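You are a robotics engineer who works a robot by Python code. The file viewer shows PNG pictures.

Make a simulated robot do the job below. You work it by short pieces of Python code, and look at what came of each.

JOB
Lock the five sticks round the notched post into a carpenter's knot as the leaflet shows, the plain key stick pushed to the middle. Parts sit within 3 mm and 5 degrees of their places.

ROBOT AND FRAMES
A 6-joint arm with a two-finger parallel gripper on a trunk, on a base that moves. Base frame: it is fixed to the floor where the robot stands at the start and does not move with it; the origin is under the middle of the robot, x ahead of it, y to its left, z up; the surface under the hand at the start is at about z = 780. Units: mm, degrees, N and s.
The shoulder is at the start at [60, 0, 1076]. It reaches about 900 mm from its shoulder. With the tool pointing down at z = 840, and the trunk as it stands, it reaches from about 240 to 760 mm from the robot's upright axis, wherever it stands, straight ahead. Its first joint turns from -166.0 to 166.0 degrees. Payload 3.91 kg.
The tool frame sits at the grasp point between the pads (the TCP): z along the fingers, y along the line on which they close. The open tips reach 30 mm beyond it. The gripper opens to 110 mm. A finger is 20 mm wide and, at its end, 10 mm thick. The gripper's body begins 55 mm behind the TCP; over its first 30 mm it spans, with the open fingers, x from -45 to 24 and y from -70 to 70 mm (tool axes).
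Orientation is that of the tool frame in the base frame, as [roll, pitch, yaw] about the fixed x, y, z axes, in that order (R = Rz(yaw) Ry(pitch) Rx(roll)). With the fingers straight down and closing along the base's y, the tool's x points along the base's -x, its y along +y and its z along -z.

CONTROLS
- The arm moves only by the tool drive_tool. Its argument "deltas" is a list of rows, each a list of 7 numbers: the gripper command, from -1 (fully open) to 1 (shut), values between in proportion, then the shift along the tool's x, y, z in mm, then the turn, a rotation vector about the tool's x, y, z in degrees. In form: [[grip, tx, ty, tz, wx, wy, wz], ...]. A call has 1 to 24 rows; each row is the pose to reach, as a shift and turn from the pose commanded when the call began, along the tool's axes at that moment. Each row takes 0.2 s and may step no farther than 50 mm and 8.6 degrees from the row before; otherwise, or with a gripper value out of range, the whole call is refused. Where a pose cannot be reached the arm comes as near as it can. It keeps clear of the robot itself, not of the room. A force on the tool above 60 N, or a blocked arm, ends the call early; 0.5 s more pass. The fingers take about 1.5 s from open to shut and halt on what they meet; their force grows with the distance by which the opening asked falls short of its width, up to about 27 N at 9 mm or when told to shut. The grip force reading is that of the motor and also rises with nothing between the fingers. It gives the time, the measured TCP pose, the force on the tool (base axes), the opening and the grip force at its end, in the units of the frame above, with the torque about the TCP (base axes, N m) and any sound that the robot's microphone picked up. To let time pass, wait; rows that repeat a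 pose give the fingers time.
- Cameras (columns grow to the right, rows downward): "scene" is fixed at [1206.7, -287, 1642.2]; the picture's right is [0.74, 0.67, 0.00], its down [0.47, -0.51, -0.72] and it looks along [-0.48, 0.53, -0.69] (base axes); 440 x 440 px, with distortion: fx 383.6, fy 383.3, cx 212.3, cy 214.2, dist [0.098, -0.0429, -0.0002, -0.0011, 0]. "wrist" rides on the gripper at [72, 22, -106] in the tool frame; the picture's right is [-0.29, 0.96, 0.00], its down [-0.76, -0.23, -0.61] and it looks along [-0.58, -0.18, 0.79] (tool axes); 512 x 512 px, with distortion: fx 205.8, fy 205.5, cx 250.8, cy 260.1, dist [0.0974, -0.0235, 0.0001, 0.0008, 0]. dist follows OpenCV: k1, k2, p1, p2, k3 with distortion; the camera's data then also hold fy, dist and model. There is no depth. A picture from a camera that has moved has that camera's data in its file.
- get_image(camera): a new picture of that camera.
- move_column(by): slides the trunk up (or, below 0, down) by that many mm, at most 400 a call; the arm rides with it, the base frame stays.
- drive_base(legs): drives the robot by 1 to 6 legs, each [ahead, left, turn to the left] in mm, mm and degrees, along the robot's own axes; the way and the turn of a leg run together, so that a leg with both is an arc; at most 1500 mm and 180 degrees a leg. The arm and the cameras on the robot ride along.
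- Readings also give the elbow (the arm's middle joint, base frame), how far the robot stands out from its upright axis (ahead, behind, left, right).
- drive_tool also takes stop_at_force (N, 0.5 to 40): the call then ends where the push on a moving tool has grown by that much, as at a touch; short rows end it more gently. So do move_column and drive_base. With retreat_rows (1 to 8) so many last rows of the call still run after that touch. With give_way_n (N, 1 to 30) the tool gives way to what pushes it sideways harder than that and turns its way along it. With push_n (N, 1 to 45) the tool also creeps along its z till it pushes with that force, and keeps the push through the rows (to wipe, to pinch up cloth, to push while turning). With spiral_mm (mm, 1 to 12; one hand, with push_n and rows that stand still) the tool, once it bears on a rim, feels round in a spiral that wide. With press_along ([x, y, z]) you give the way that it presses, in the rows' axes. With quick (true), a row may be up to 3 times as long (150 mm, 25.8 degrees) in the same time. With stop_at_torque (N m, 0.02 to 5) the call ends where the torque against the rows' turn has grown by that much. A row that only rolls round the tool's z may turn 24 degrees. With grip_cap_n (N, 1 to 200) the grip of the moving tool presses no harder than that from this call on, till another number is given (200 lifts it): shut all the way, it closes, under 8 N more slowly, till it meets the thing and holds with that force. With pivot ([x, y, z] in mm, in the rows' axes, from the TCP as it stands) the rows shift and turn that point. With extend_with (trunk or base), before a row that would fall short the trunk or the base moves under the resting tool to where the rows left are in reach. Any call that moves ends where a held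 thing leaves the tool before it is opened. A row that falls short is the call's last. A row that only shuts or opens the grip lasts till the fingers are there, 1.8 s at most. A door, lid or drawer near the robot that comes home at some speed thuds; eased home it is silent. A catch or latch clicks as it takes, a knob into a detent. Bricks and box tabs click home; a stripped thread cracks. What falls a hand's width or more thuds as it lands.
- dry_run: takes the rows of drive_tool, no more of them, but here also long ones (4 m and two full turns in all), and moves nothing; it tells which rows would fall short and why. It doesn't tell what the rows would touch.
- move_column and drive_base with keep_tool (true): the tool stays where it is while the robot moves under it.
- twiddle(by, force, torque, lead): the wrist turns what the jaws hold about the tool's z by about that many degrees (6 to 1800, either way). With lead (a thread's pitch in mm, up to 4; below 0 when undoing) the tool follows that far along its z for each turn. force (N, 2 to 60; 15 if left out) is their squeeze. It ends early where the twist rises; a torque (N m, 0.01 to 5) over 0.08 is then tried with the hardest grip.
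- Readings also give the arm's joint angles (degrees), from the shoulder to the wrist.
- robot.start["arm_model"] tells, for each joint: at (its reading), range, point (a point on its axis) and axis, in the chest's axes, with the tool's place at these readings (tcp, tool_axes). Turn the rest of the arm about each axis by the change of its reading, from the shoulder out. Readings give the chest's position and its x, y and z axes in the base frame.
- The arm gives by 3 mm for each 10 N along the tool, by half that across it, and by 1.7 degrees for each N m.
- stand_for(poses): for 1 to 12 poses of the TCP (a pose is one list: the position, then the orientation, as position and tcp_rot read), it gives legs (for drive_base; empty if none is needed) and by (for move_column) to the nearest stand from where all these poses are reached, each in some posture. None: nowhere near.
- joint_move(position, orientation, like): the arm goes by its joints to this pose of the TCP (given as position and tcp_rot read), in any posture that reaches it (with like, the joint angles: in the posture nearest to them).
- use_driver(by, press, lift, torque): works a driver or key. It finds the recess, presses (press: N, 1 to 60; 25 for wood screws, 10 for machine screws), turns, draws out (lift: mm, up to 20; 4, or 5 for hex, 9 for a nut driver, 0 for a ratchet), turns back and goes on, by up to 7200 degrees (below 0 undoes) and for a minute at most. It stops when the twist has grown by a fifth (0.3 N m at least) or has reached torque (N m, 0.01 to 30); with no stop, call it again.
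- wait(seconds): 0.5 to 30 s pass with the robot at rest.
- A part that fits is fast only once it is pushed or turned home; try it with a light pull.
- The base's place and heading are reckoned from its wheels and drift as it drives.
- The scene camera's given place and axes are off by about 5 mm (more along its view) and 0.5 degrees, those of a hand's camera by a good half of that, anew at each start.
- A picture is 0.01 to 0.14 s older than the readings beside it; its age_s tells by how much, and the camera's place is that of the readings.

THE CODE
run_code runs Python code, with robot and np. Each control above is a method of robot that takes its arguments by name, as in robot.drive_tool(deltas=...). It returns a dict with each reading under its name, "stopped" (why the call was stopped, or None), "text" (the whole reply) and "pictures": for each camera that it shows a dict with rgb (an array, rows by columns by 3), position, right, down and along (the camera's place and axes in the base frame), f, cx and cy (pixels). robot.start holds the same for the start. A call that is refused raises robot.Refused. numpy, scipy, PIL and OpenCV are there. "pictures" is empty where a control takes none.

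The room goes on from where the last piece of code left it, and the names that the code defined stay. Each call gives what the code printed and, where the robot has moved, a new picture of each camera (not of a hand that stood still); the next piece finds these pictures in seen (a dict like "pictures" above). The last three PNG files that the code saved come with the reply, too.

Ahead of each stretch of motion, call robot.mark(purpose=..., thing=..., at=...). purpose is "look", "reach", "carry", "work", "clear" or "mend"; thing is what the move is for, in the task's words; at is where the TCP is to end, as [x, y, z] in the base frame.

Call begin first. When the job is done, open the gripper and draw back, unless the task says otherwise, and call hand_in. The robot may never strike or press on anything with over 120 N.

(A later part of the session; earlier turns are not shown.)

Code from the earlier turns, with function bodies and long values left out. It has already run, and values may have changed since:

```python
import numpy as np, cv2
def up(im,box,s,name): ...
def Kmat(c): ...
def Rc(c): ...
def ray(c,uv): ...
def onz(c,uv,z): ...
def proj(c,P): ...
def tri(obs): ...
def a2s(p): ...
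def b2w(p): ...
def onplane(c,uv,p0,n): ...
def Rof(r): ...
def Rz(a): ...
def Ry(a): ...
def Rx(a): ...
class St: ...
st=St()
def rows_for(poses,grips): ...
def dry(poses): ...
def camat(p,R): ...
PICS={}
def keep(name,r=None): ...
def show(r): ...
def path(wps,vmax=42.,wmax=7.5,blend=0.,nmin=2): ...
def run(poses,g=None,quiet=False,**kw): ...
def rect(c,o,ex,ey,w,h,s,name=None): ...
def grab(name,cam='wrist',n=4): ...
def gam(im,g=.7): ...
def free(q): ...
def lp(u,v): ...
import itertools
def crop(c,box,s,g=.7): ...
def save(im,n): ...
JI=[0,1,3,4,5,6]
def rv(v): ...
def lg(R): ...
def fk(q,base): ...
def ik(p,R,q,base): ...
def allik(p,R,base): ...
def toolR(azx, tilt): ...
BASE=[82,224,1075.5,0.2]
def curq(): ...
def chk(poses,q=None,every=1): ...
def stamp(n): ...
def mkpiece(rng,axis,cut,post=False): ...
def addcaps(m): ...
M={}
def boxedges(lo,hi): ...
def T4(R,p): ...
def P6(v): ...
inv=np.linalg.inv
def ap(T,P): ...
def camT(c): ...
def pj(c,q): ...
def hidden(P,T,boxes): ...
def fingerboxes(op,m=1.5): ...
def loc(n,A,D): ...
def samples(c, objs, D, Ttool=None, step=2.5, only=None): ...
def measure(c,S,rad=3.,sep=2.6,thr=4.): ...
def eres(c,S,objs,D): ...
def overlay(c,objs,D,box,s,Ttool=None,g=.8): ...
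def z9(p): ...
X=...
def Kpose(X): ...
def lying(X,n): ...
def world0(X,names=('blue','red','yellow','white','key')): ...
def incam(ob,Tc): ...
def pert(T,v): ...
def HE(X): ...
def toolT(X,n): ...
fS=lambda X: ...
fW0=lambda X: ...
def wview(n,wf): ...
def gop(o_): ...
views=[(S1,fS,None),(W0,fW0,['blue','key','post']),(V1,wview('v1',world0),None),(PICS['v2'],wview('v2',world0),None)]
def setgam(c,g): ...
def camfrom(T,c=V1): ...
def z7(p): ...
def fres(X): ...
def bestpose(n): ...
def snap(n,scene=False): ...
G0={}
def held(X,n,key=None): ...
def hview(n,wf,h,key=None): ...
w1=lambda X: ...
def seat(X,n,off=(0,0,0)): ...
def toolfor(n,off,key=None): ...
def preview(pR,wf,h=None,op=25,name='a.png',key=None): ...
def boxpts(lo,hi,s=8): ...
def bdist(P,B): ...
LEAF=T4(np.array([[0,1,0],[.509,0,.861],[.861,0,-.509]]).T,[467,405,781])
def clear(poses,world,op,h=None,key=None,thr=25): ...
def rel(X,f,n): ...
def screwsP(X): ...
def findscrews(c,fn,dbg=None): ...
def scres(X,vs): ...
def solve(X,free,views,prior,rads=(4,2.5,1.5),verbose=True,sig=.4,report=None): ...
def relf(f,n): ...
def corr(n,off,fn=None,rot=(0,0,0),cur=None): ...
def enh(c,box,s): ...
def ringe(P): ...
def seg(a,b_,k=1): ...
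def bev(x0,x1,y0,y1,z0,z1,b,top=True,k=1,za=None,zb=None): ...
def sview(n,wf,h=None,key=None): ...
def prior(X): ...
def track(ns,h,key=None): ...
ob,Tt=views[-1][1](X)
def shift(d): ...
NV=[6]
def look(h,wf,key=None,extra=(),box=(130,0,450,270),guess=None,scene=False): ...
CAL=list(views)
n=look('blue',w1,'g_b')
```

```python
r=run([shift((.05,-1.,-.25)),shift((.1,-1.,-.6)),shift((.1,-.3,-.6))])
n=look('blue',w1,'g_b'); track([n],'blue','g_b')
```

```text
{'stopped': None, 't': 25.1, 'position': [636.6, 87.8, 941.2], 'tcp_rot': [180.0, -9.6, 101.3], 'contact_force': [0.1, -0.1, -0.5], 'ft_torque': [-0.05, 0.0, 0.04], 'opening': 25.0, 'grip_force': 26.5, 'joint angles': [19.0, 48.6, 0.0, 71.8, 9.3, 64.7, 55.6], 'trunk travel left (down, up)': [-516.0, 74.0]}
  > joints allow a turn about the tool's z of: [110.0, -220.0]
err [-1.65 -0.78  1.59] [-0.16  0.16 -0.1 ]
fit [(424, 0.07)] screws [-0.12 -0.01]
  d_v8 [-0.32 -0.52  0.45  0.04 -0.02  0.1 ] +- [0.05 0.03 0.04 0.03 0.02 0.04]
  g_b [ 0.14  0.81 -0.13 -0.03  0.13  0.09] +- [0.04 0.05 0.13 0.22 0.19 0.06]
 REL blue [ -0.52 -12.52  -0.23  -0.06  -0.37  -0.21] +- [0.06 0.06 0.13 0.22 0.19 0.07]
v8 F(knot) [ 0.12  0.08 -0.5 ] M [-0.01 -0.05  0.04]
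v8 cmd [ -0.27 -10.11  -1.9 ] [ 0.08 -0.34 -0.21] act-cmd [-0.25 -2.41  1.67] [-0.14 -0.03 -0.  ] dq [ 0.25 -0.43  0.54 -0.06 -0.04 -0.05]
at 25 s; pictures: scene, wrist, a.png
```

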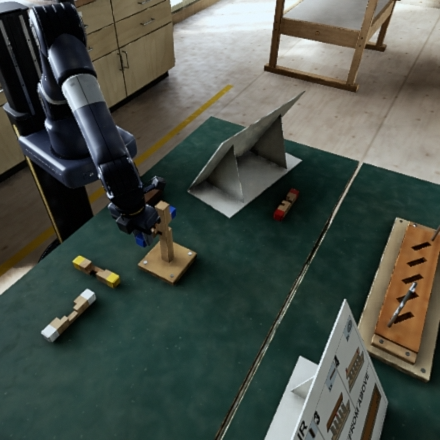

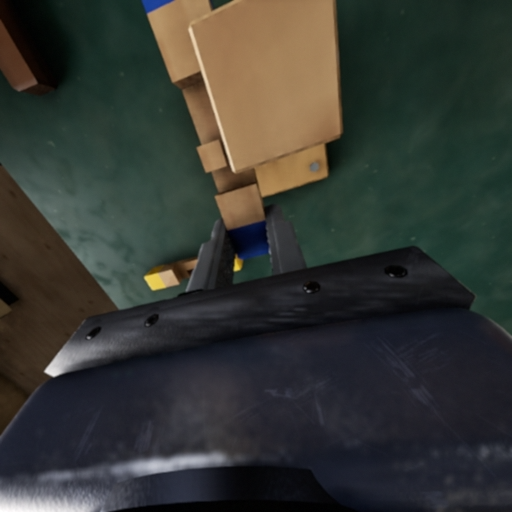

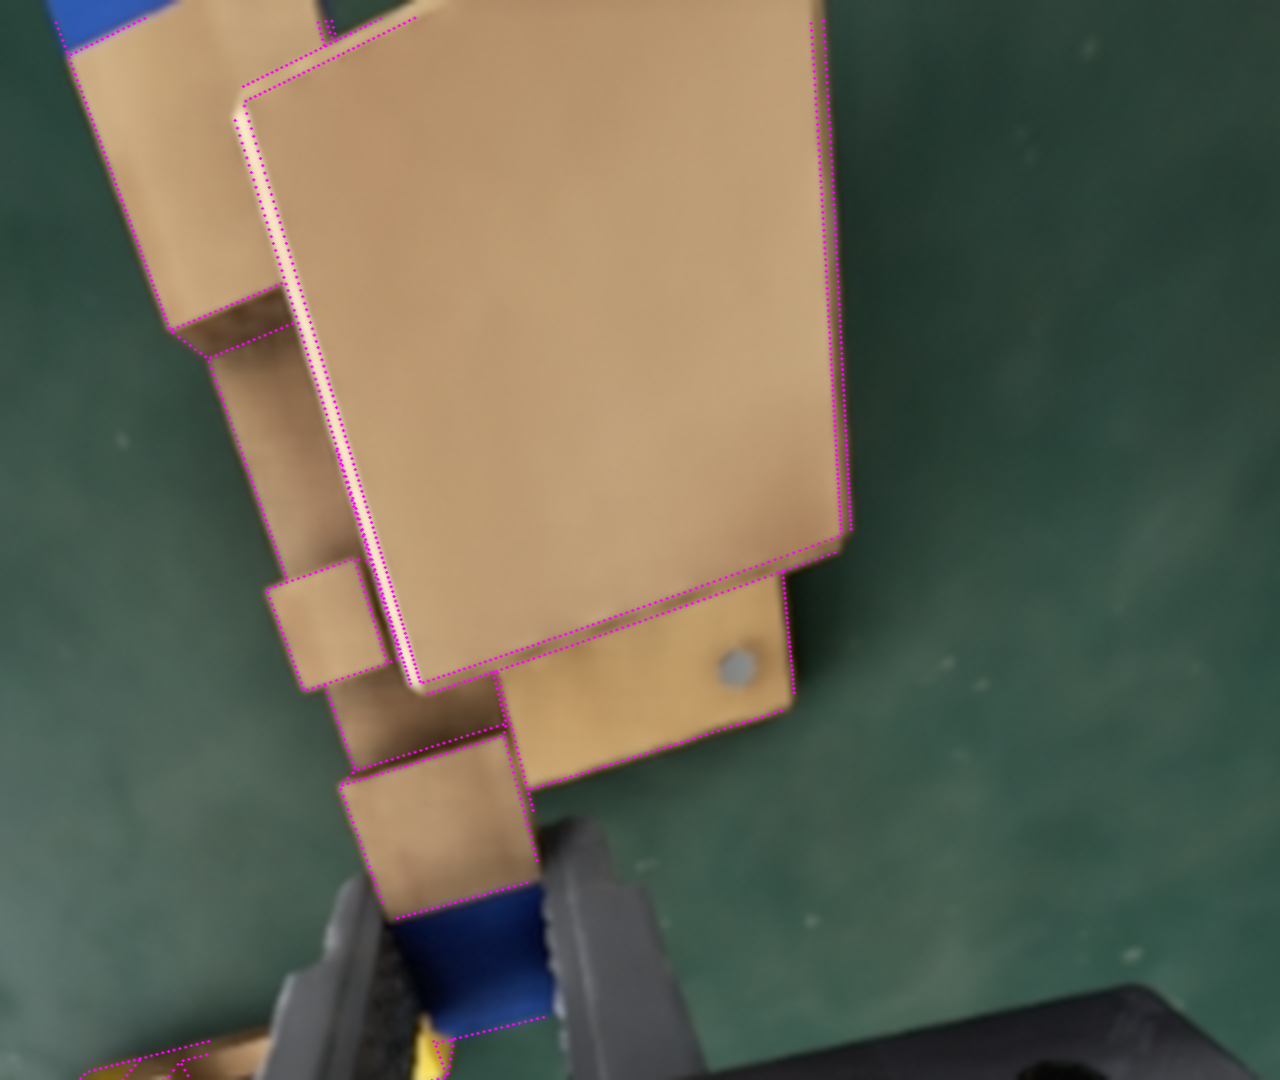

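```python
r=run([shift((.35,.3,.05)),shift((.4,1.7,.05))])
n=look('blue',w1,'g_b'); track([n],'blue','g_b')
```

```text
{'stopped': None, 't': 25.7, 'position': [638.3, 87.8, 941.2], 'tcp_rot': [-179.9, -9.8, 101.5], 'contact_force': [-0.7, 1.2, -0.3], 'ft_torque': [-0.02, 0.03, 0.06], 'opening': 25.0, 'grip_force': 26.7, 'joint angles': [19.0, 48.9, 0.0, 71.1, 9.3, 65.2, 55.6], 'trunk travel left (down, up)': [-516.0, 74.0]}
  > joints allow a turn about the tool's z of: [110.0, -220.0]
err [-1.7  -0.73  1.54] [0.01 0.3  0.11]
fit [(409, 0.07)] screws [-0.11  0.04]
  d_v9 [-0.03  0.26  0.37 -0.03 -0.09 -0.08] +- [0.05 0.03 0.05 0.03 0.02 0.03]
  g_b [ 0.14  0.81 -0.13 -0.03  0.15  0.09] +- [0.04 0.05 0.13 0.24 0.21 0.07]
 REL blue [  0.18 -10.01  -0.1   -0.09  -0.29  -0.24] +- [0.06 0.06 0.14 0.24 0.21 0.08]
v9 F(knot) [-1.32 -0.44 -0.3 ] M [-0.03 -0.01  0.06]
v9 cmd [ 0.13 -8.41 -1.86] [ 0.07 -0.31 -0.21] act-cmd [ 0.05 -1.6   1.76] [-0.16  0.02 -0.04] dq [ 0.3  -0.34  0.26 -0.05  0.26 -0.14]
at 26 s; pictures: scene, wrist, a.png
```

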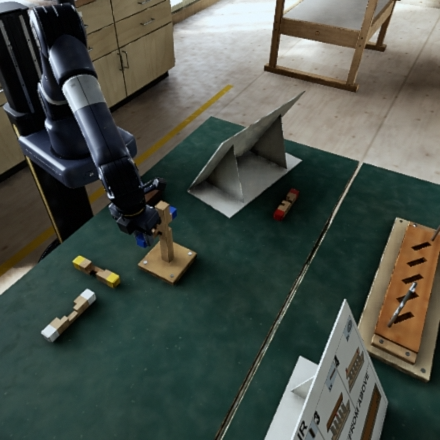

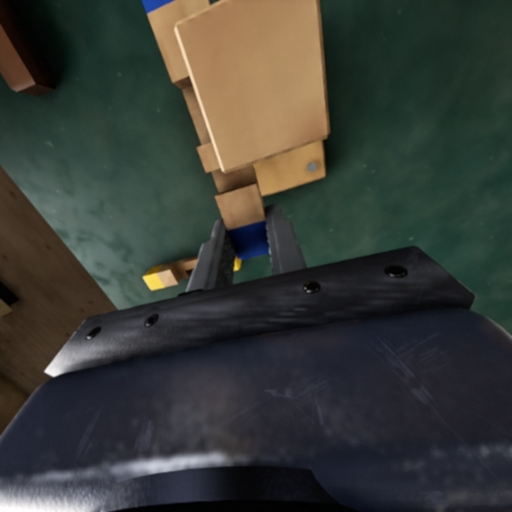

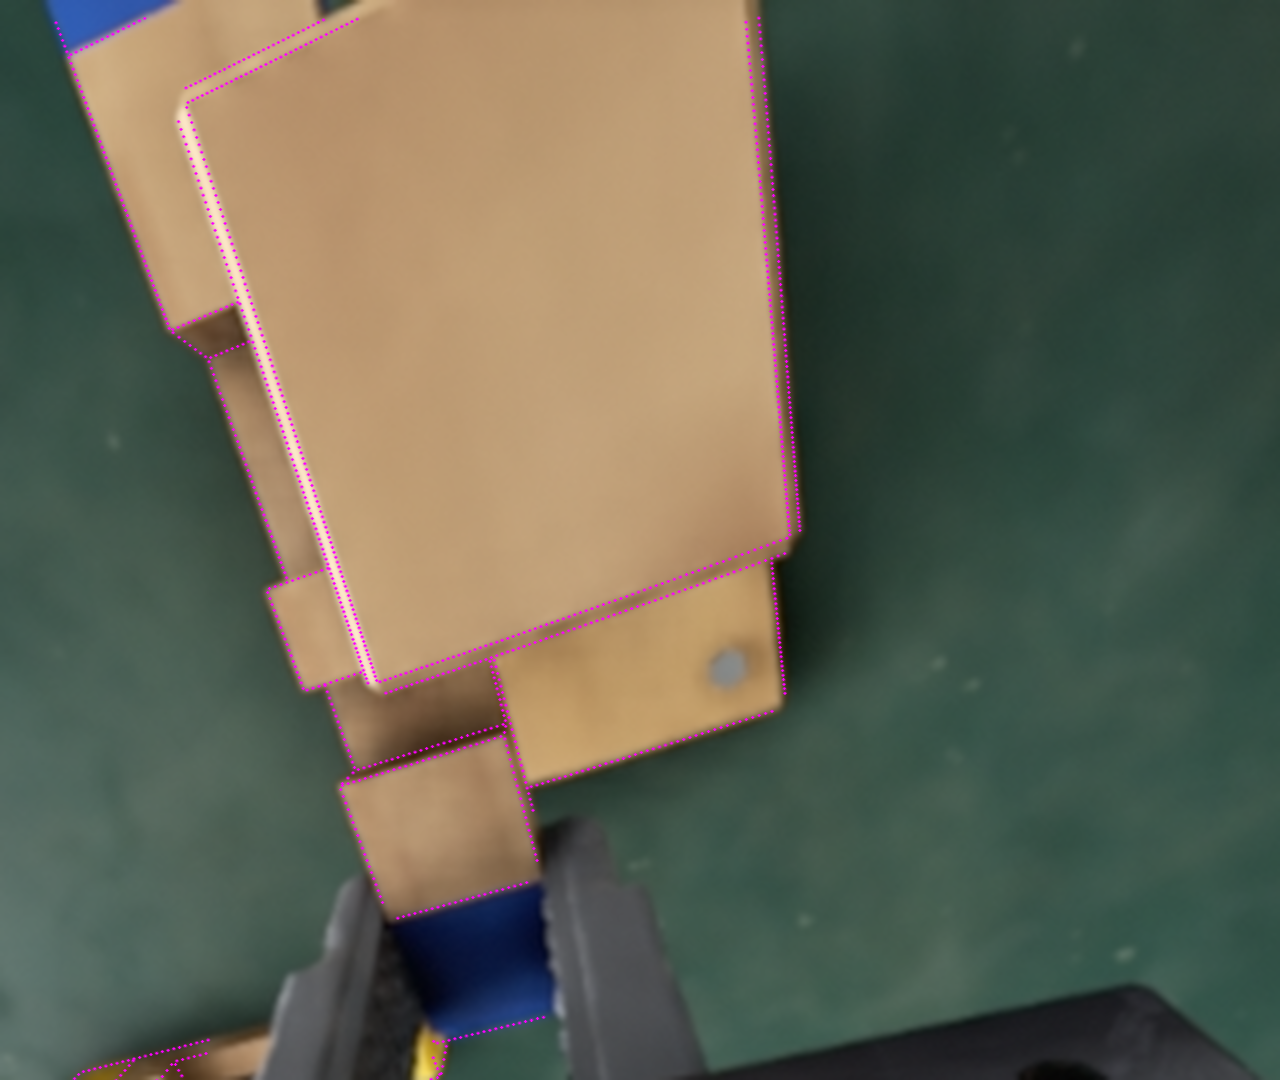

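```python
r=run([shift((-.15,y,0)) for y in(2.5,5.5,8.3,9.8,10.6)])
n=look('blue',w1,'g_b',scene=True); track([n],'blue','g_b')
```

```text
{'stopped': None, 't': 27.0, 'position': [649.8, 91.3, 939.6], 'tcp_rot': [-180.0, -9.6, 101.4], 'contact_force': [-1.8, -0.2, 0.7], 'ft_torque': [0.02, 0.0, 0.07], 'opening': 25.0, 'grip_force': 26.8, 'joint angles': [18.3, 50.1, 0.0, 68.9, 9.2, 66.0, 56.3], 'trunk travel left (down, up)': [-516.0, 74.0]}
  > joints allow a turn about the tool's z of: [110.0, -220.0]
err [-0.54  0.45 -0.06] [-0.16  0.16 -0.  ]
fit [(433, 0.09)] screws [ 0.01  0.3  -0.13 -0.19]
  d_v10 [-0.93 -0.29  0.45  0.11  0.04 -0.03] +- [0.04 0.02 0.04 0.02 0.02 0.03]
  g_b [ 0.12  0.9  -0.03  0.34 -0.11  0.15] +- [0.09 0.18 0.22 0.87 0.66 0.15]
 REL blue [-0.46  0.43 -0.56  0.26 -0.55 -0.11] +- [0.09 0.19 0.22 0.87 0.66 0.16]
v10 F(knot) [-0.17 -1.8   0.7 ] M [0.   0.02 0.07]
v10 cmd [-0.04  2.28 -1.76] [ 0.45 -0.57 -0.14] act-cmd [-0.42 -1.85  1.2 ] [-0.18  0.02  0.03] dq [ 0.18 -0.34  0.37 -0.13  0.05 -0.19]
at 27 s; pictures: scene, wrist, a.png
```

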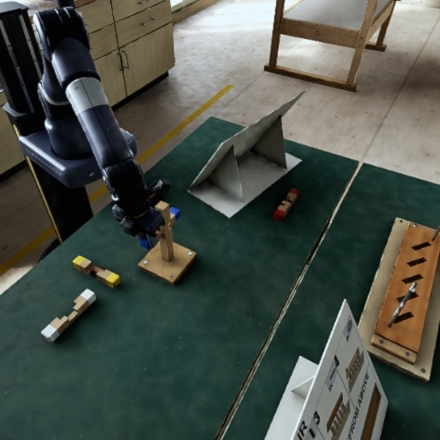

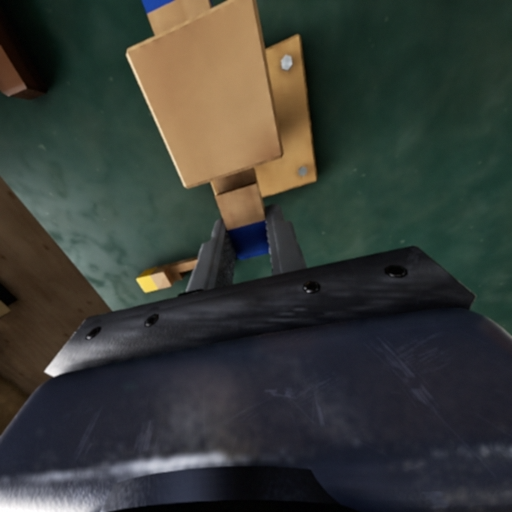

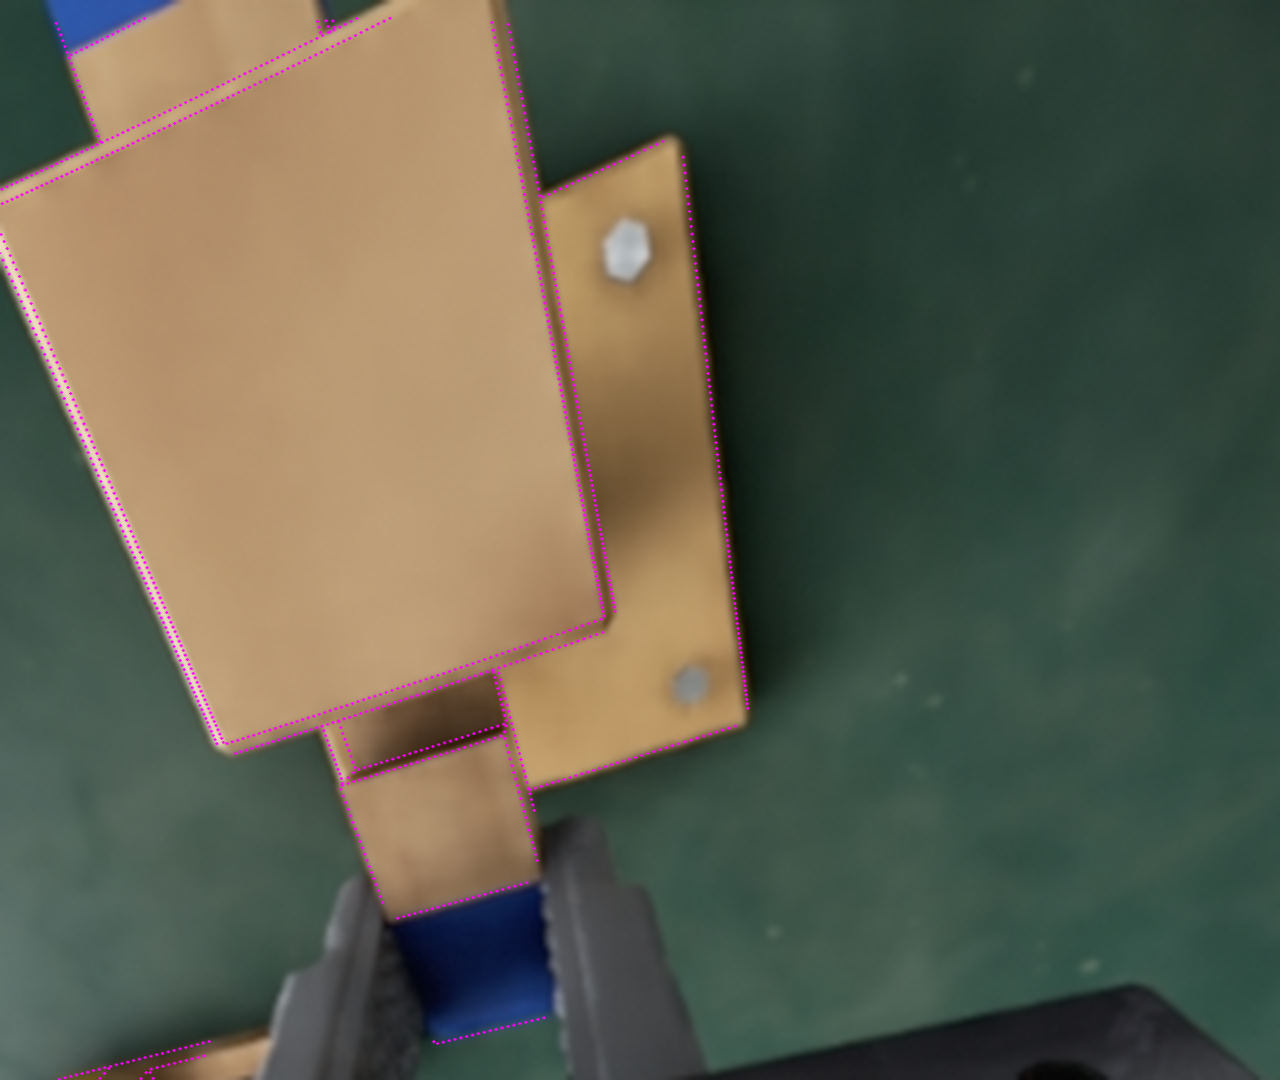

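```python
X['k_blue']=np.zeros(6)
def placed(X,n): return seat(X,n)@P6(X['k_'+n])
def mkworld(lie,pl):
    def wf(X):
        w=world0(X,lie)
        for n in pl: w[n]=placed(X,n)
        return w
    return wf
w2=mkworld(('red','yellow','white','key'),('blue',)); w3=mkworld(('yellow','white','key'),('blue',))
def armclear(poses,world,q=None):
    q=curq() if q is None else q; out={}
    obs={n:(inv(T),loc(n,M[n]['boxes'],X['D'])) for n,T in world.items()}
    obs['leaf']=(inv(LEAF),np.array([[[0,0,-3],[420,303,3.]]]));obs['table']=(np.eye(4),np.array([[[300,-900,700],[1500,900,X['tz'][0]]]]))
    for i,(p,R) in enumerate(poses):
        q,e=ik(np.array(p,float),R,q,BASE); _,_,pts,axs=fk(q,BASE)
        P=np.vstack([np.linspace(pts[3]-60*axs[3],pts[4],20),np.linspace(pts[1],pts[2],10)])
        for n,(Ti,B) in obs.items():
            d=bdist(ap(Ti,P),B)-50
            if d<out.get(n,(90,))[0]: out[n]=(round(float(d)),i)
    print('arm near',out)
Tr=lying(X,'red')
for t in(38,45):
    R=toolR(X['red'][2]+90,t); pg=ap(Tr,[0,-49,-12.8+3.5+10*np.sin(np.radians(t))])-30*R[:,2]
    ps=path([(st.p+[6,-4,50],st.R),([680,110,1065],toolR(102,20)),([735,280,1040],toolR(102,t)),(pg+[0,0,42],R)],blend=1)
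    print(t,pg); chk(ps+[(pg,R)],every=3); clear(ps+[(pg,R)],w2(X),56,thr=40); armclear(ps+[(pg,R)],w2(X)); print(dry(ps+[(pg,R)]))
```

```text
38 [778.71 507.68 813.68]
0 [653.  89. 960.] [18. 49. 67.  9. 69. 57.] 
3 [ 684.  125. 1056.] [17. 49. 51. 18. 91. 59.] 
6 [ 721.  237. 1046.] [ 9. 56. 44. 31. 93. 67.] 
9 [747. 340. 991.] [ 1. 63. 41. 37. 86. 72.] 
12 [765. 435. 915.] [-8. 74. 33. 39. 79. 76.] 
15 [779. 508. 856.] [-13.  87.  17.  39.  77.  83.] 
16 [779. 508. 814.] [-13.  92.  14.  39.  76.  82.] 
near {('body', 'post'): (37.2, 0), ('fing', 'post'): (22.4, 2), ('fing', 'blue'): (11.2, 0), ('fing', 'red'): (15.2, 16), ('fing', 'table'): (3.5, 16)}
arm near {'leaf': (15, 16)}
every row is in reach
45 [779.23 504.99 812.17]
0 [653.  89. 960.] [18. 49. 67.  9. 69. 57.] 
3 [ 683.  125. 1056.] [17. 50. 50. 19. 91. 59.] 
6 [ 721.  237. 1046.] [11. 58. 43. 35. 95. 66.] 
9 [747. 339. 991.] [ 3. 65. 40. 43. 89. 69.] 
12 [765. 433. 914.] [-6. 76. 32. 45. 81. 73.] 
15 [779. 505. 854.] [-12.  88.  17.  46.  79.  80.] 
16 [779. 505. 812.] [-12.  94.  12.  46.  78.  79.] 
near {('body', 'post'): (37.2, 0), ('fing', 'post'): (22.5, 2), ('fing', 'blue'): (11.2, 0), ('fing', 'red'): (15.2, 16), ('body', 'table'): (38.9, 16), ('fing', 'table'): (3.5, 16)}
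arm near {'leaf': (29, 15), 'blue': (81, 16)}
every row is in reach
at 27 s; pictures: scene, wrist
```

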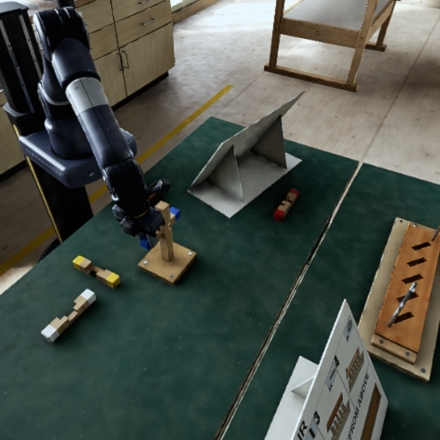

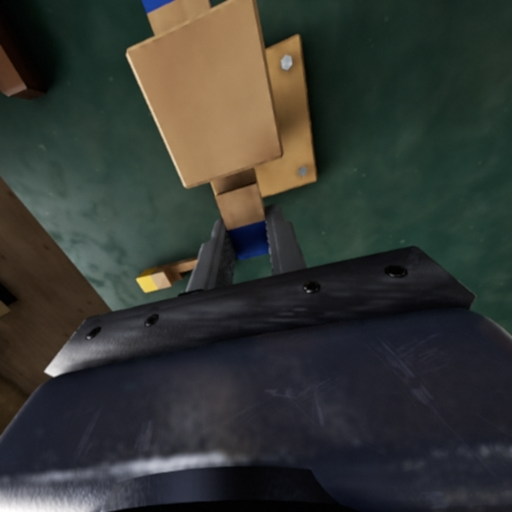

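```python
robot.mark(purpose='clear',thing='blue stick',at=[668,85,1010])
p0=shift((0,-.3,0))
r=run([p0,p0],g=[gop(30),gop(54)],quiet=True)
r=run(path([(st.p+[5,-8,40],st.R),([664,80,1015],toolR(102,22))],blend=.5))
n=look(None,w2,extra=['k_blue'],scene=True,box=(100,0,420,270))
for t in(38,45):
    R=toolR(11.8,t); p=ap(Kpose(X),[13,-49,-2])-30*R[:,2]; print(t,[q.round() for q in allik(p,R,BASE)])
```

```text
{'stopped': None, 't': 29.7, 'position': [665.4, 81.4, 1017.2], 'tcp_rot': [-179.9, -21.7, 102.0], 'contact_force': [-0.4, -0.4, 0.7], 'ft_torque': [0.0, 0.0, 0.0], 'opening': 54.3, 'grip_force': 0.0, 'joint angles': [22.2, 51.3, 0.0, 54.5, 17.8, 87.0, 53.1], 'trunk travel left (down, up)': [-516.0, 74.0]}
  > joints allow a turn about the tool's z of: [120.0, -220.0]
err [1.4 1.4 2.2] [-0.31  0.03  0.04]
fit [(286, 0.1)] screws [0.16 0.14]
  d_v11 [-0.1  -0.57  0.16  0.03  0.05  0.01] +- [0.2  0.35 0.41 0.08 0.06 0.07]
  k_blue [ 0.03 -0.34 -1.08  3.93  0.07 -0.06] +- [0.32 0.17 0.72 0.36 0.63 0.14]
 REL blue [ 0.03 -0.34 -1.08  3.93  0.07 -0.06] +- [0.32 0.17 0.72 0.36 0.63 0.14]
v11 F(knot) [ 0.31 -0.47  0.7 ] M [0. 0. 0.]
38 [array([ 23.,  31., 113.,  82.,  20.,  71.]), array([  23.,   31.,  113.,  -98.,  -20., -109.])]
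45 [array([ 25.,  32., 117., 107.,  26.,  44.]), array([  25.,   32.,  117.,  -73.,  -26., -136.])]
at 30 s; pictures: scene, wrist, a.png
```

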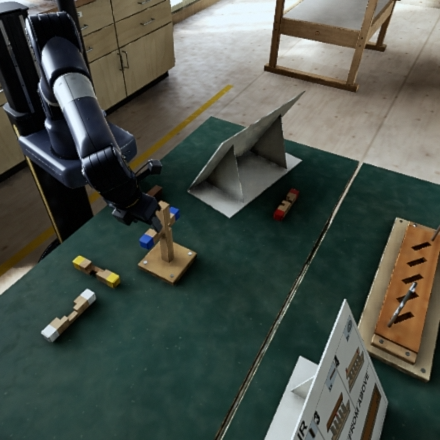

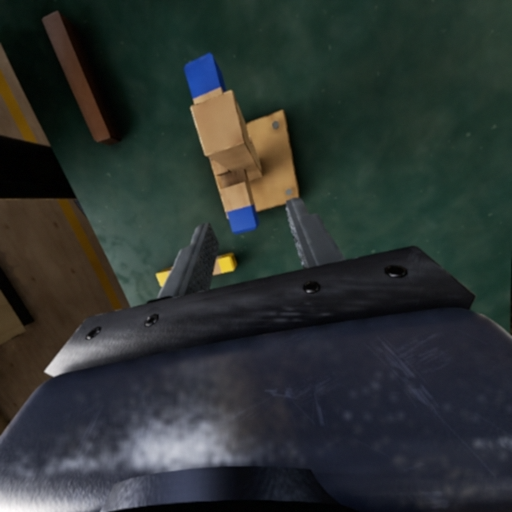

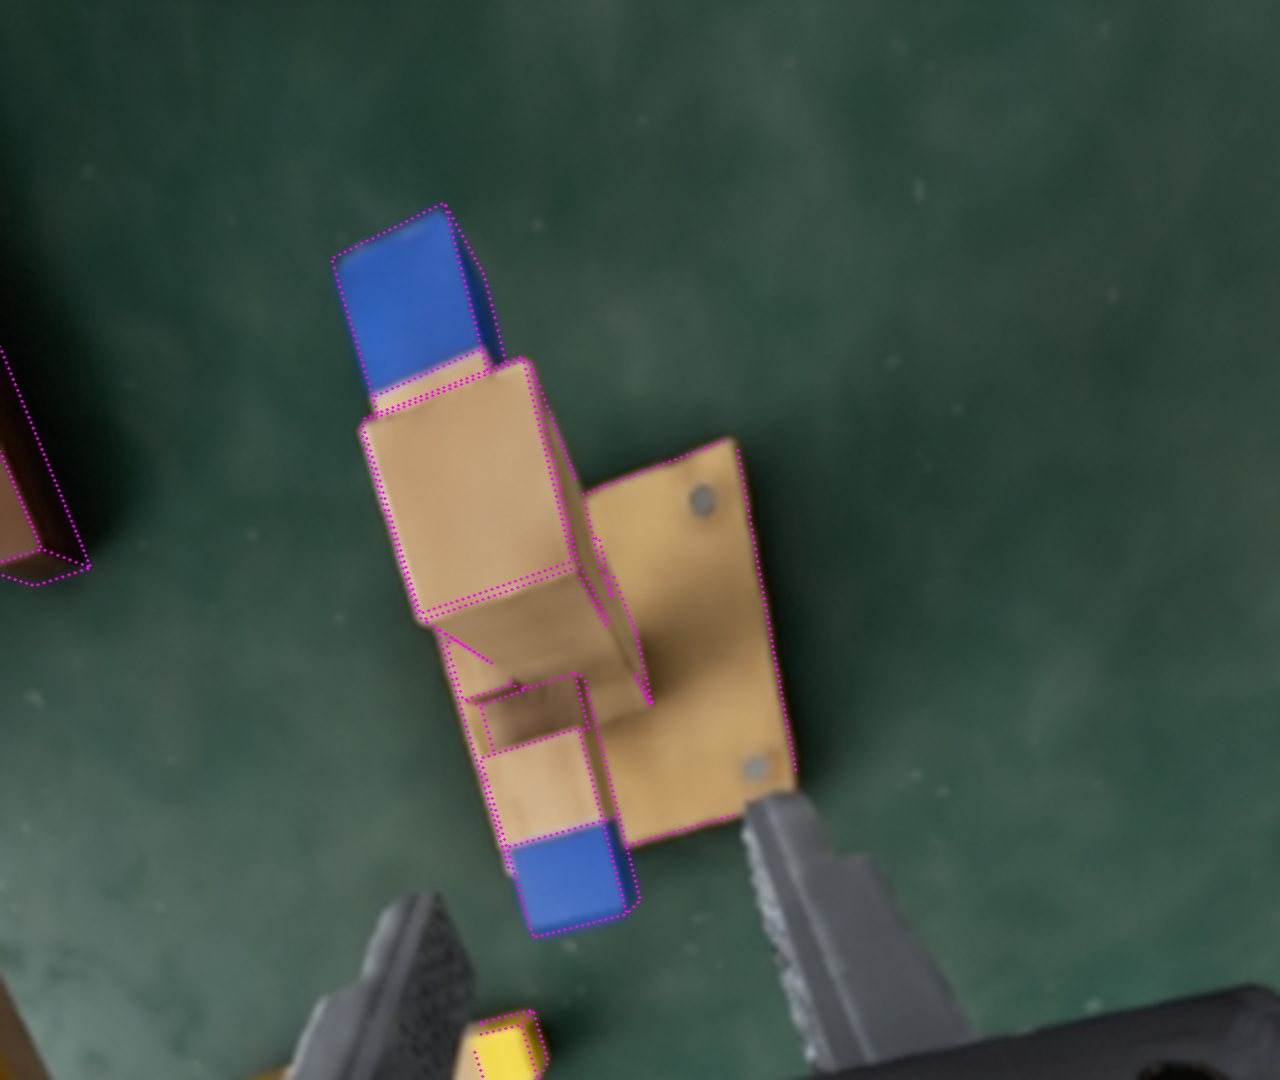

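```python
CAL.append(views[-1])
t=45; R=toolR(X['red'][2]+90,t); pg=ap(Tr,[0,-49,-12.8+3.5+10*np.sin(np.radians(t))])-30*R[:,2]
ps=path([([690,125,1060],toolR(102,30)),([738,280,1035],toolR(102,t)),(pg+[0,0,42],R)],blend=1)
clear(ps,w2(X),56,thr=40); armclear(ps,w2(X))
robot.mark(purpose='reach',thing='red stick',at=pg.tolist())
r=run(ps)
NV[0]+=1;n='v%d'%NV[0];snap(n); v=(PICS[n],wview(n,w2),None); views.append(v); CAL.append(v)
SS=solve(X,['red','d_'+n],[v],prior,rads=(8,4,2,1.5))
ob,Tt=v[1](X); save(overlay(v[0],ob,X['D'],(130,0,380,280),4,Tt),'a.png')
def relto(T,n): A=inv(T)@toolT(X,n); print('tip in piece',ap(A,[0,0,30]),'axes x',A[:3,0].round(3).tolist(),'y',A[:3,1].round(3).tolist())
relto(lying(X,'red'),n)
```

```text
near {('fing', 'post'): (20.7, 2), ('fing', 'red'): (25.0, 13)}
arm near {'leaf': (29, 13)}
{'stopped': None, 't': 33.6, 'position': [778.9, 507.2, 854.8], 'tcp_rot': [-179.8, -44.8, 100.9], 'contact_force': [-0.3, -0.2, 0.3], 'ft_torque': [0.01, 0.03, 0.0], 'opening': 54.3, 'grip_force': 0.2, 'joint angles': [-11.7, 87.6, 0.0, 18.1, 46.0, 78.4, 79.3], 'trunk travel left (down, up)': [-516.0, 74.0]}
  > joints allow a turn about the tool's z of: [90.0, -250.0]
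err [-0.33  2.21  0.63] [-0.22  0.1   0.02]
fit [(104, 0.09)] screws []
  red [765.71 571.93  10.87] +- [0.73 0.73 0.15]
  d_v12 [-0.   -0.   -0.74 -0.04 -0.01  0.  ] +- [0.7  0.7  0.42 0.09 0.1  0.1 ]
tip in piece [ -0.18 -44.93  40.05] axes x [-0.002, 0.71, 0.704] y [1.0, 0.004, -0.002]
at 34 s; pictures: scene, wrist, a.png
```

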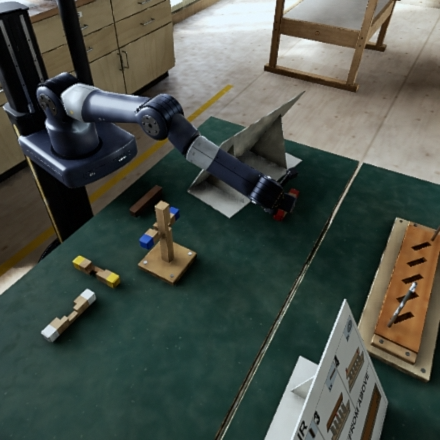

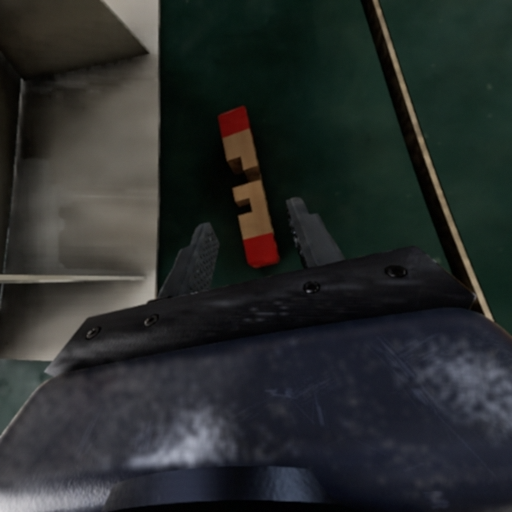

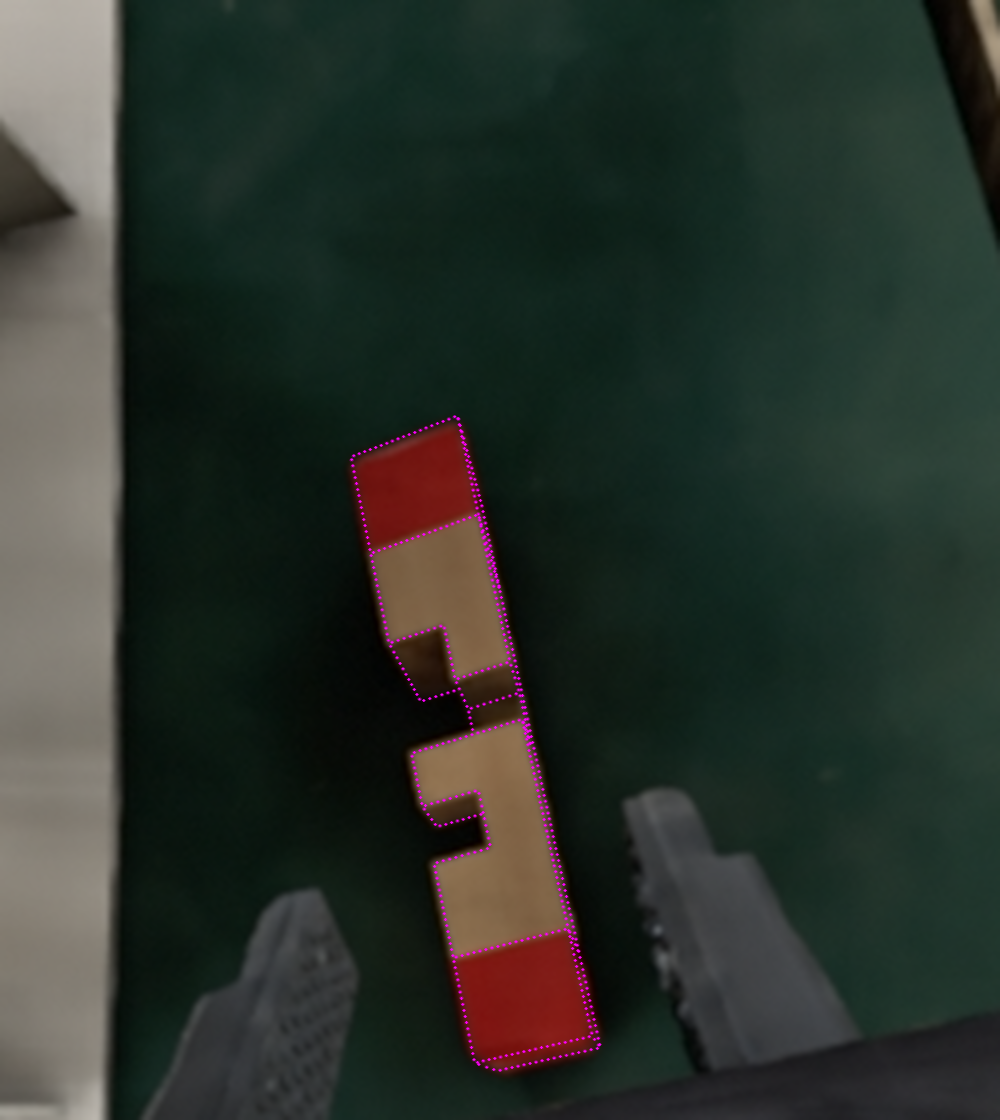

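```python
ps=path([(st.p+[0,0,-42.3],st.R)],vmax=22)
r=run(ps+[ps[-1]],g=[st.g]*len(ps)+[1])
def newview(f_):
    NV[0]+=1;n='v%d'%NV[0];snap(n); v=(PICS[n],f_(n),None); views.append(v); return n,v
n,v=newview(lambda n:hview(n,w3,'red'))
G0['red']=inv(toolT(X,n))@lying(X,'red'); X['g_red']=np.zeros(6)
SS=solve(X,['g_red'],[v],prior,rads=(4,2,1.5)); print(held(X,'red'))
ob,Tt=v[1](X); save(overlay(v[0],ob,X['D'],(130,0,380,280),4,Tt),'a.png')
pf,Rf=toolfor('red',(34,0,20))
ps=path([(st.p+[4,-15,60],st.R),([800,300,985],toolR(92,45)),([775,95,1020],toolR(62,45)),([690,50,1000],toolR(32,45)),(pf,Rf)],blend=1.2)
chk(ps,every=2);clear(ps,w3(X),25,'red',thr=50);armclear(ps,w3(X))
ps=path([(st.p+[4,-15,70],st.R),([775,330,1045],toolR(90,45)),([690,120,1075],toolR(48,45)),(pf+[14,-18,50],toolR(18,45)),(pf,Rf)],blend=1.)
chk(ps,every=2);clear(ps,w3(X),25,'red',thr=50);armclear(ps,w3(X))
```

```text
{'stopped': None, 't': 35.5, 'position': [778.6, 505.4, 813.5], 'tcp_rot': [179.9, -44.9, 101.3], 'contact_force': [0.8, -0.3, -0.4], 'ft_torque': [-0.01, -0.02, 0.01], 'opening': 25.1, 'grip_force': 26.9, 'joint angles': [-11.4, 92.9, 0.0, 14.4, 46.4, 77.4, 77.8], 'trunk travel left (down, up)': [-516.0, 74.0]}
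  > joints allow a turn about the tool's z of: [90.0, -250.0]
err [-0.63  0.41  1.63] [-0.08 -0.09  0.2 ]
fit [(104, 0.08)] screws []
  g_red [-0.45  0.    0.21  0.25 -0.13  0.31] +- [0.17 0.46 0.56 0.35 0.57 0.12]
[[ 0.    0.71  0.7  34.33]
 [ 1.    0.   -0.    0.17]
 [-0.    0.7  -0.71 62.94]
 [ 0.    0.    0.    1.  ]]
0 [781. 500. 832.] [-11.  91.  14.  46.  79.  79.] 
2 [786. 453. 893.] [-7. 82. 23. 46. 81. 78.] 
4 [793. 383. 936.] [-1. 76. 27. 45. 83. 77.] 
6 [797. 310. 975.] [ 5. 73. 27. 44. 88. 77.] 
8 [792. 232. 997.] [12. 67. 36. 45. 84. 78.] 
10 [ 782.  150. 1011.] [20. 63. 42. 46. 79. 80.] 
12 [ 760.   91. 1016.] [25. 57. 52. 48. 71. 81.] 
14 [ 719.   66. 1007.] [29. 49. 70. 52. 57. 81.] 
16 [665.  60. 994.] [30. 41. 88. 62. 43. 77.] 
18 [594.  83. 975.] [ 30.  32. 108.  83.  30.  64.] 
19 [579.  88. 971.] [ 29.  31. 112.  90.  27.  59.] 
near {('fing', 'table'): (23.3, 0), ('held', 'table'): (18.2, 0), ('body', 'post'): (38.4, 9), ('held', 'blue'): (7.7, 19), ('fing', 'post'): (33.2, 17), ('fing', 'blue'): (27.1, 17), ('held', 'post'): (21.4, 19)}
arm near {'leaf': (34, 0), 'post': (82, 4)}
0 [780. 501. 832.] [-11.  91.  14.  46.  79.  79.] 
2 [782. 469. 902.] [-9. 81. 24. 46. 80. 79.] 
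4 [779. 413. 960.] [-4. 72. 33. 46. 81. 78.] 
6 [ 776.  357. 1018.] [ 1. 65. 37. 45. 84. 80.] 
8 [ 760.  292. 1050.] [ 7. 56. 48. 46. 80. 80.] 
10 [ 730.  220. 1061.] [15. 47. 63. 48. 71. 81.] 
12 [ 701.  149. 1070.] [22. 40. 73. 49. 64. 83.] 
14 [ 661.  105. 1059.] [27. 34. 85. 53. 54. 83.] 
16 [ 615.   82. 1033.] [31. 29. 99. 62. 41. 80.] 
18 [583.  83. 986.] [ 30.  30. 110.  82.  29.  65.] 
19 [579.  88. 971.] [ 29.  31. 112.  90.  27.  59.] 
near {('fing', 'table'): (22.9, 0), ('held', 'table'): (17.7, 0), ('held', 'post'): (17.8, 15), ('fing', 'post'): (21.9, 15), ('held', 'blue'): (7.7, 19), ('fing', 'blue'): (38.9, 19)}
arm near {'leaf': (33, 0)}
at 36 s; pictures: scene, wrist, a.png
```

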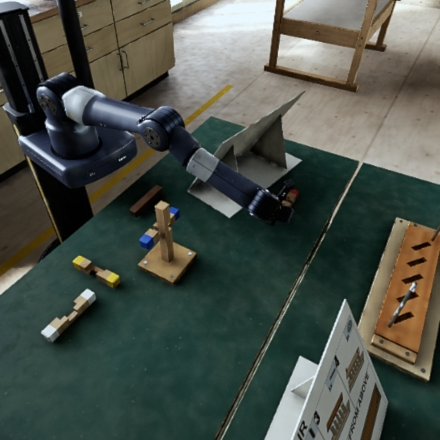

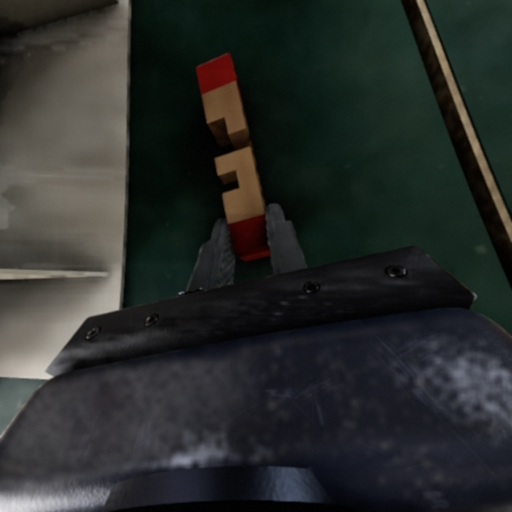

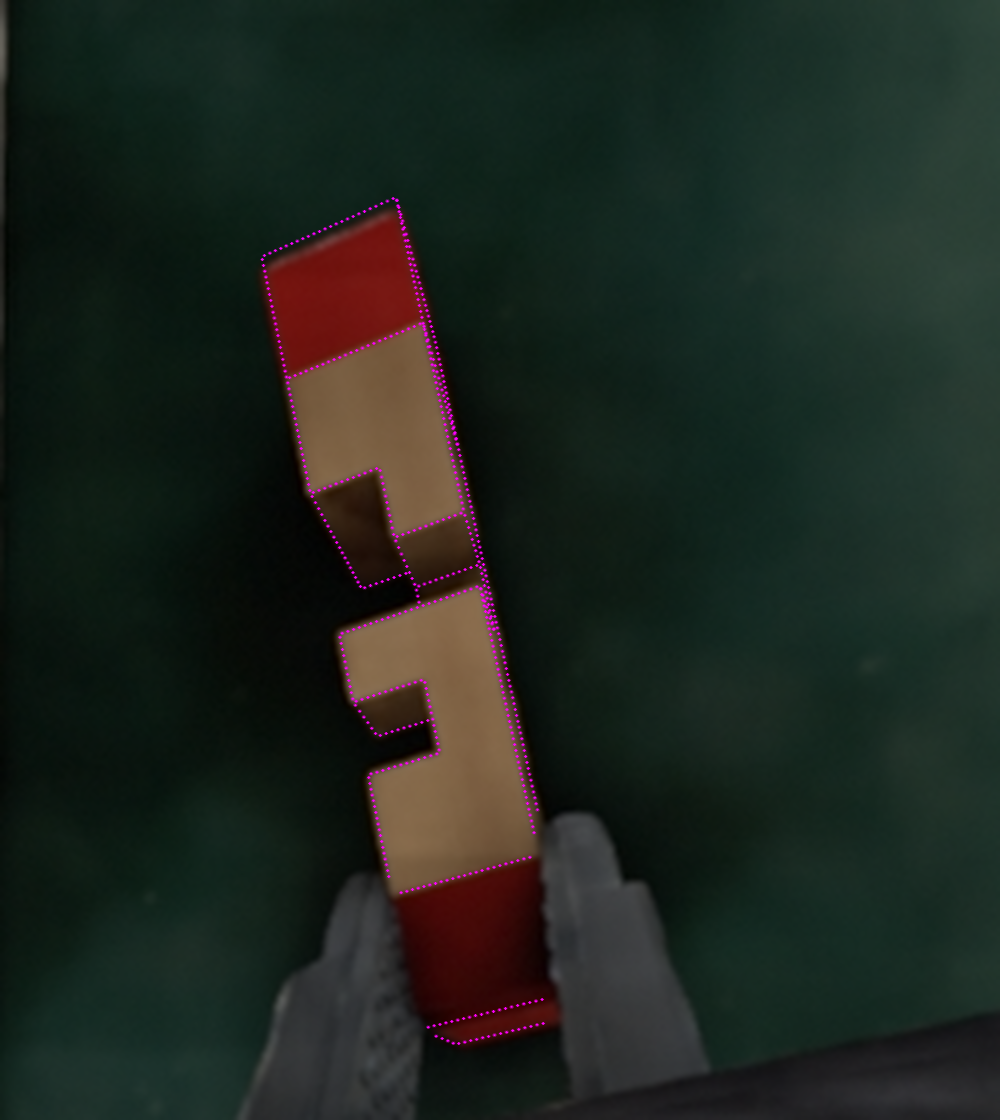

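```python
pf,Rf=toolfor('red',(30,0,22)); pm,_=toolfor('red',(58,10,45))
ps=path([(st.p+[4,-15,70],st.R),([778,330,1045],toolR(90,45)),([700,110,1070],toolR(48,45)),(pm,toolR(16,45)),(pf,Rf)],blend=.8)
chk(ps,every=4);clear(ps,w3(X),25,'red',thr=50);armclear(ps,w3(X))
robot.mark(purpose='carry',thing='red stick',at=toolfor('red',(0,0,0))[0].tolist())
r=run(ps)
n=look('red',w3,extra=['k_blue'],box=(70,20,370,290)); track([n],'red')
```

```text
0 [780. 501. 831.] [-11.  91.  14.  46.  79.  79.] 
4 [781. 414. 959.] [-4. 72. 32. 46. 81. 79.] 
8 [ 765.  293. 1049.] [ 7. 57. 46. 46. 81. 81.] 
12 [ 712.  143. 1066.] [22. 42. 69. 49. 65. 83.] 
16 [ 626.   80. 1019.] [30. 32. 97. 63. 41. 78.] 
19 [578.  92. 973.] [ 29.  30. 113.  90.  27.  59.] 
near {('fing', 'table'): (22.7, 0), ('held', 'table'): (17.6, 0), ('held', 'post'): (17.4, 19), ('fing', 'post'): (20.5, 15), ('fing', 'blue'): (40.3, 19), ('held', 'blue'): (9.7, 19)}
arm near {'leaf': (33, 0)}
{'stopped': None, 't': 40.0, 'position': [575.1, 90.5, 976.3], 'tcp_rot': [-179.9, -44.2, 11.8], 'contact_force': [0.0, -0.4, -0.2], 'ft_torque': [-0.01, 0.05, -0.01], 'opening': 24.9, 'grip_force': 26.7, 'joint angles': [29.4, 29.6, 0.0, 112.8, 87.0, 27.3, 61.5], 'trunk travel left (down, up)': [-516.0, 74.0]}
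  > joints allow a turn about the tool's z of: [110.0, -230.0]
err [-3.06 -1.36  2.85] [-0.08  0.48  0.04]
fit [(391, 0.07)] screws []
  d_v14 [-0.4   0.59 -0.28  0.06  0.04 -0.  ] +- [0.22 0.24 0.15 0.06 0.09 0.05]
  g_red [-0.44 -0.07  0.56  0.14 -0.3   0.34] +- [0.16 0.41 0.52 0.27 0.53 0.1 ]
  k_blue [-0.54 -0.37 -0.59  3.79 -0.06 -0.07] +- [0.48 0.47 0.9  0.28 0.61 0.26]
 REL blue [-0.54 -0.37 -0.59  3.79 -0.06 -0.07] +- [0.48 0.47 0.9  0.28 0.61 0.26]
 REL red [30.07 -3.83 24.31 -0.7   0.01  0.06] +- [0.24 0.46 0.55 0.29 0.53 0.12]
v14 F(knot) [ 0.39 -0.08 -0.2 ] M [-0.05  0.   -0.01]
v14 cmd [30.01 -0.08 22.35] [-0.11 -0.17  0.03] act-cmd [ 0.05 -3.75  1.96] [-0.59  0.18  0.03] dq [ 0.6  -0.65  0.17 -2.67  0.18  2.34]
at 40 s; pictures: scene, wrist, a.png
```

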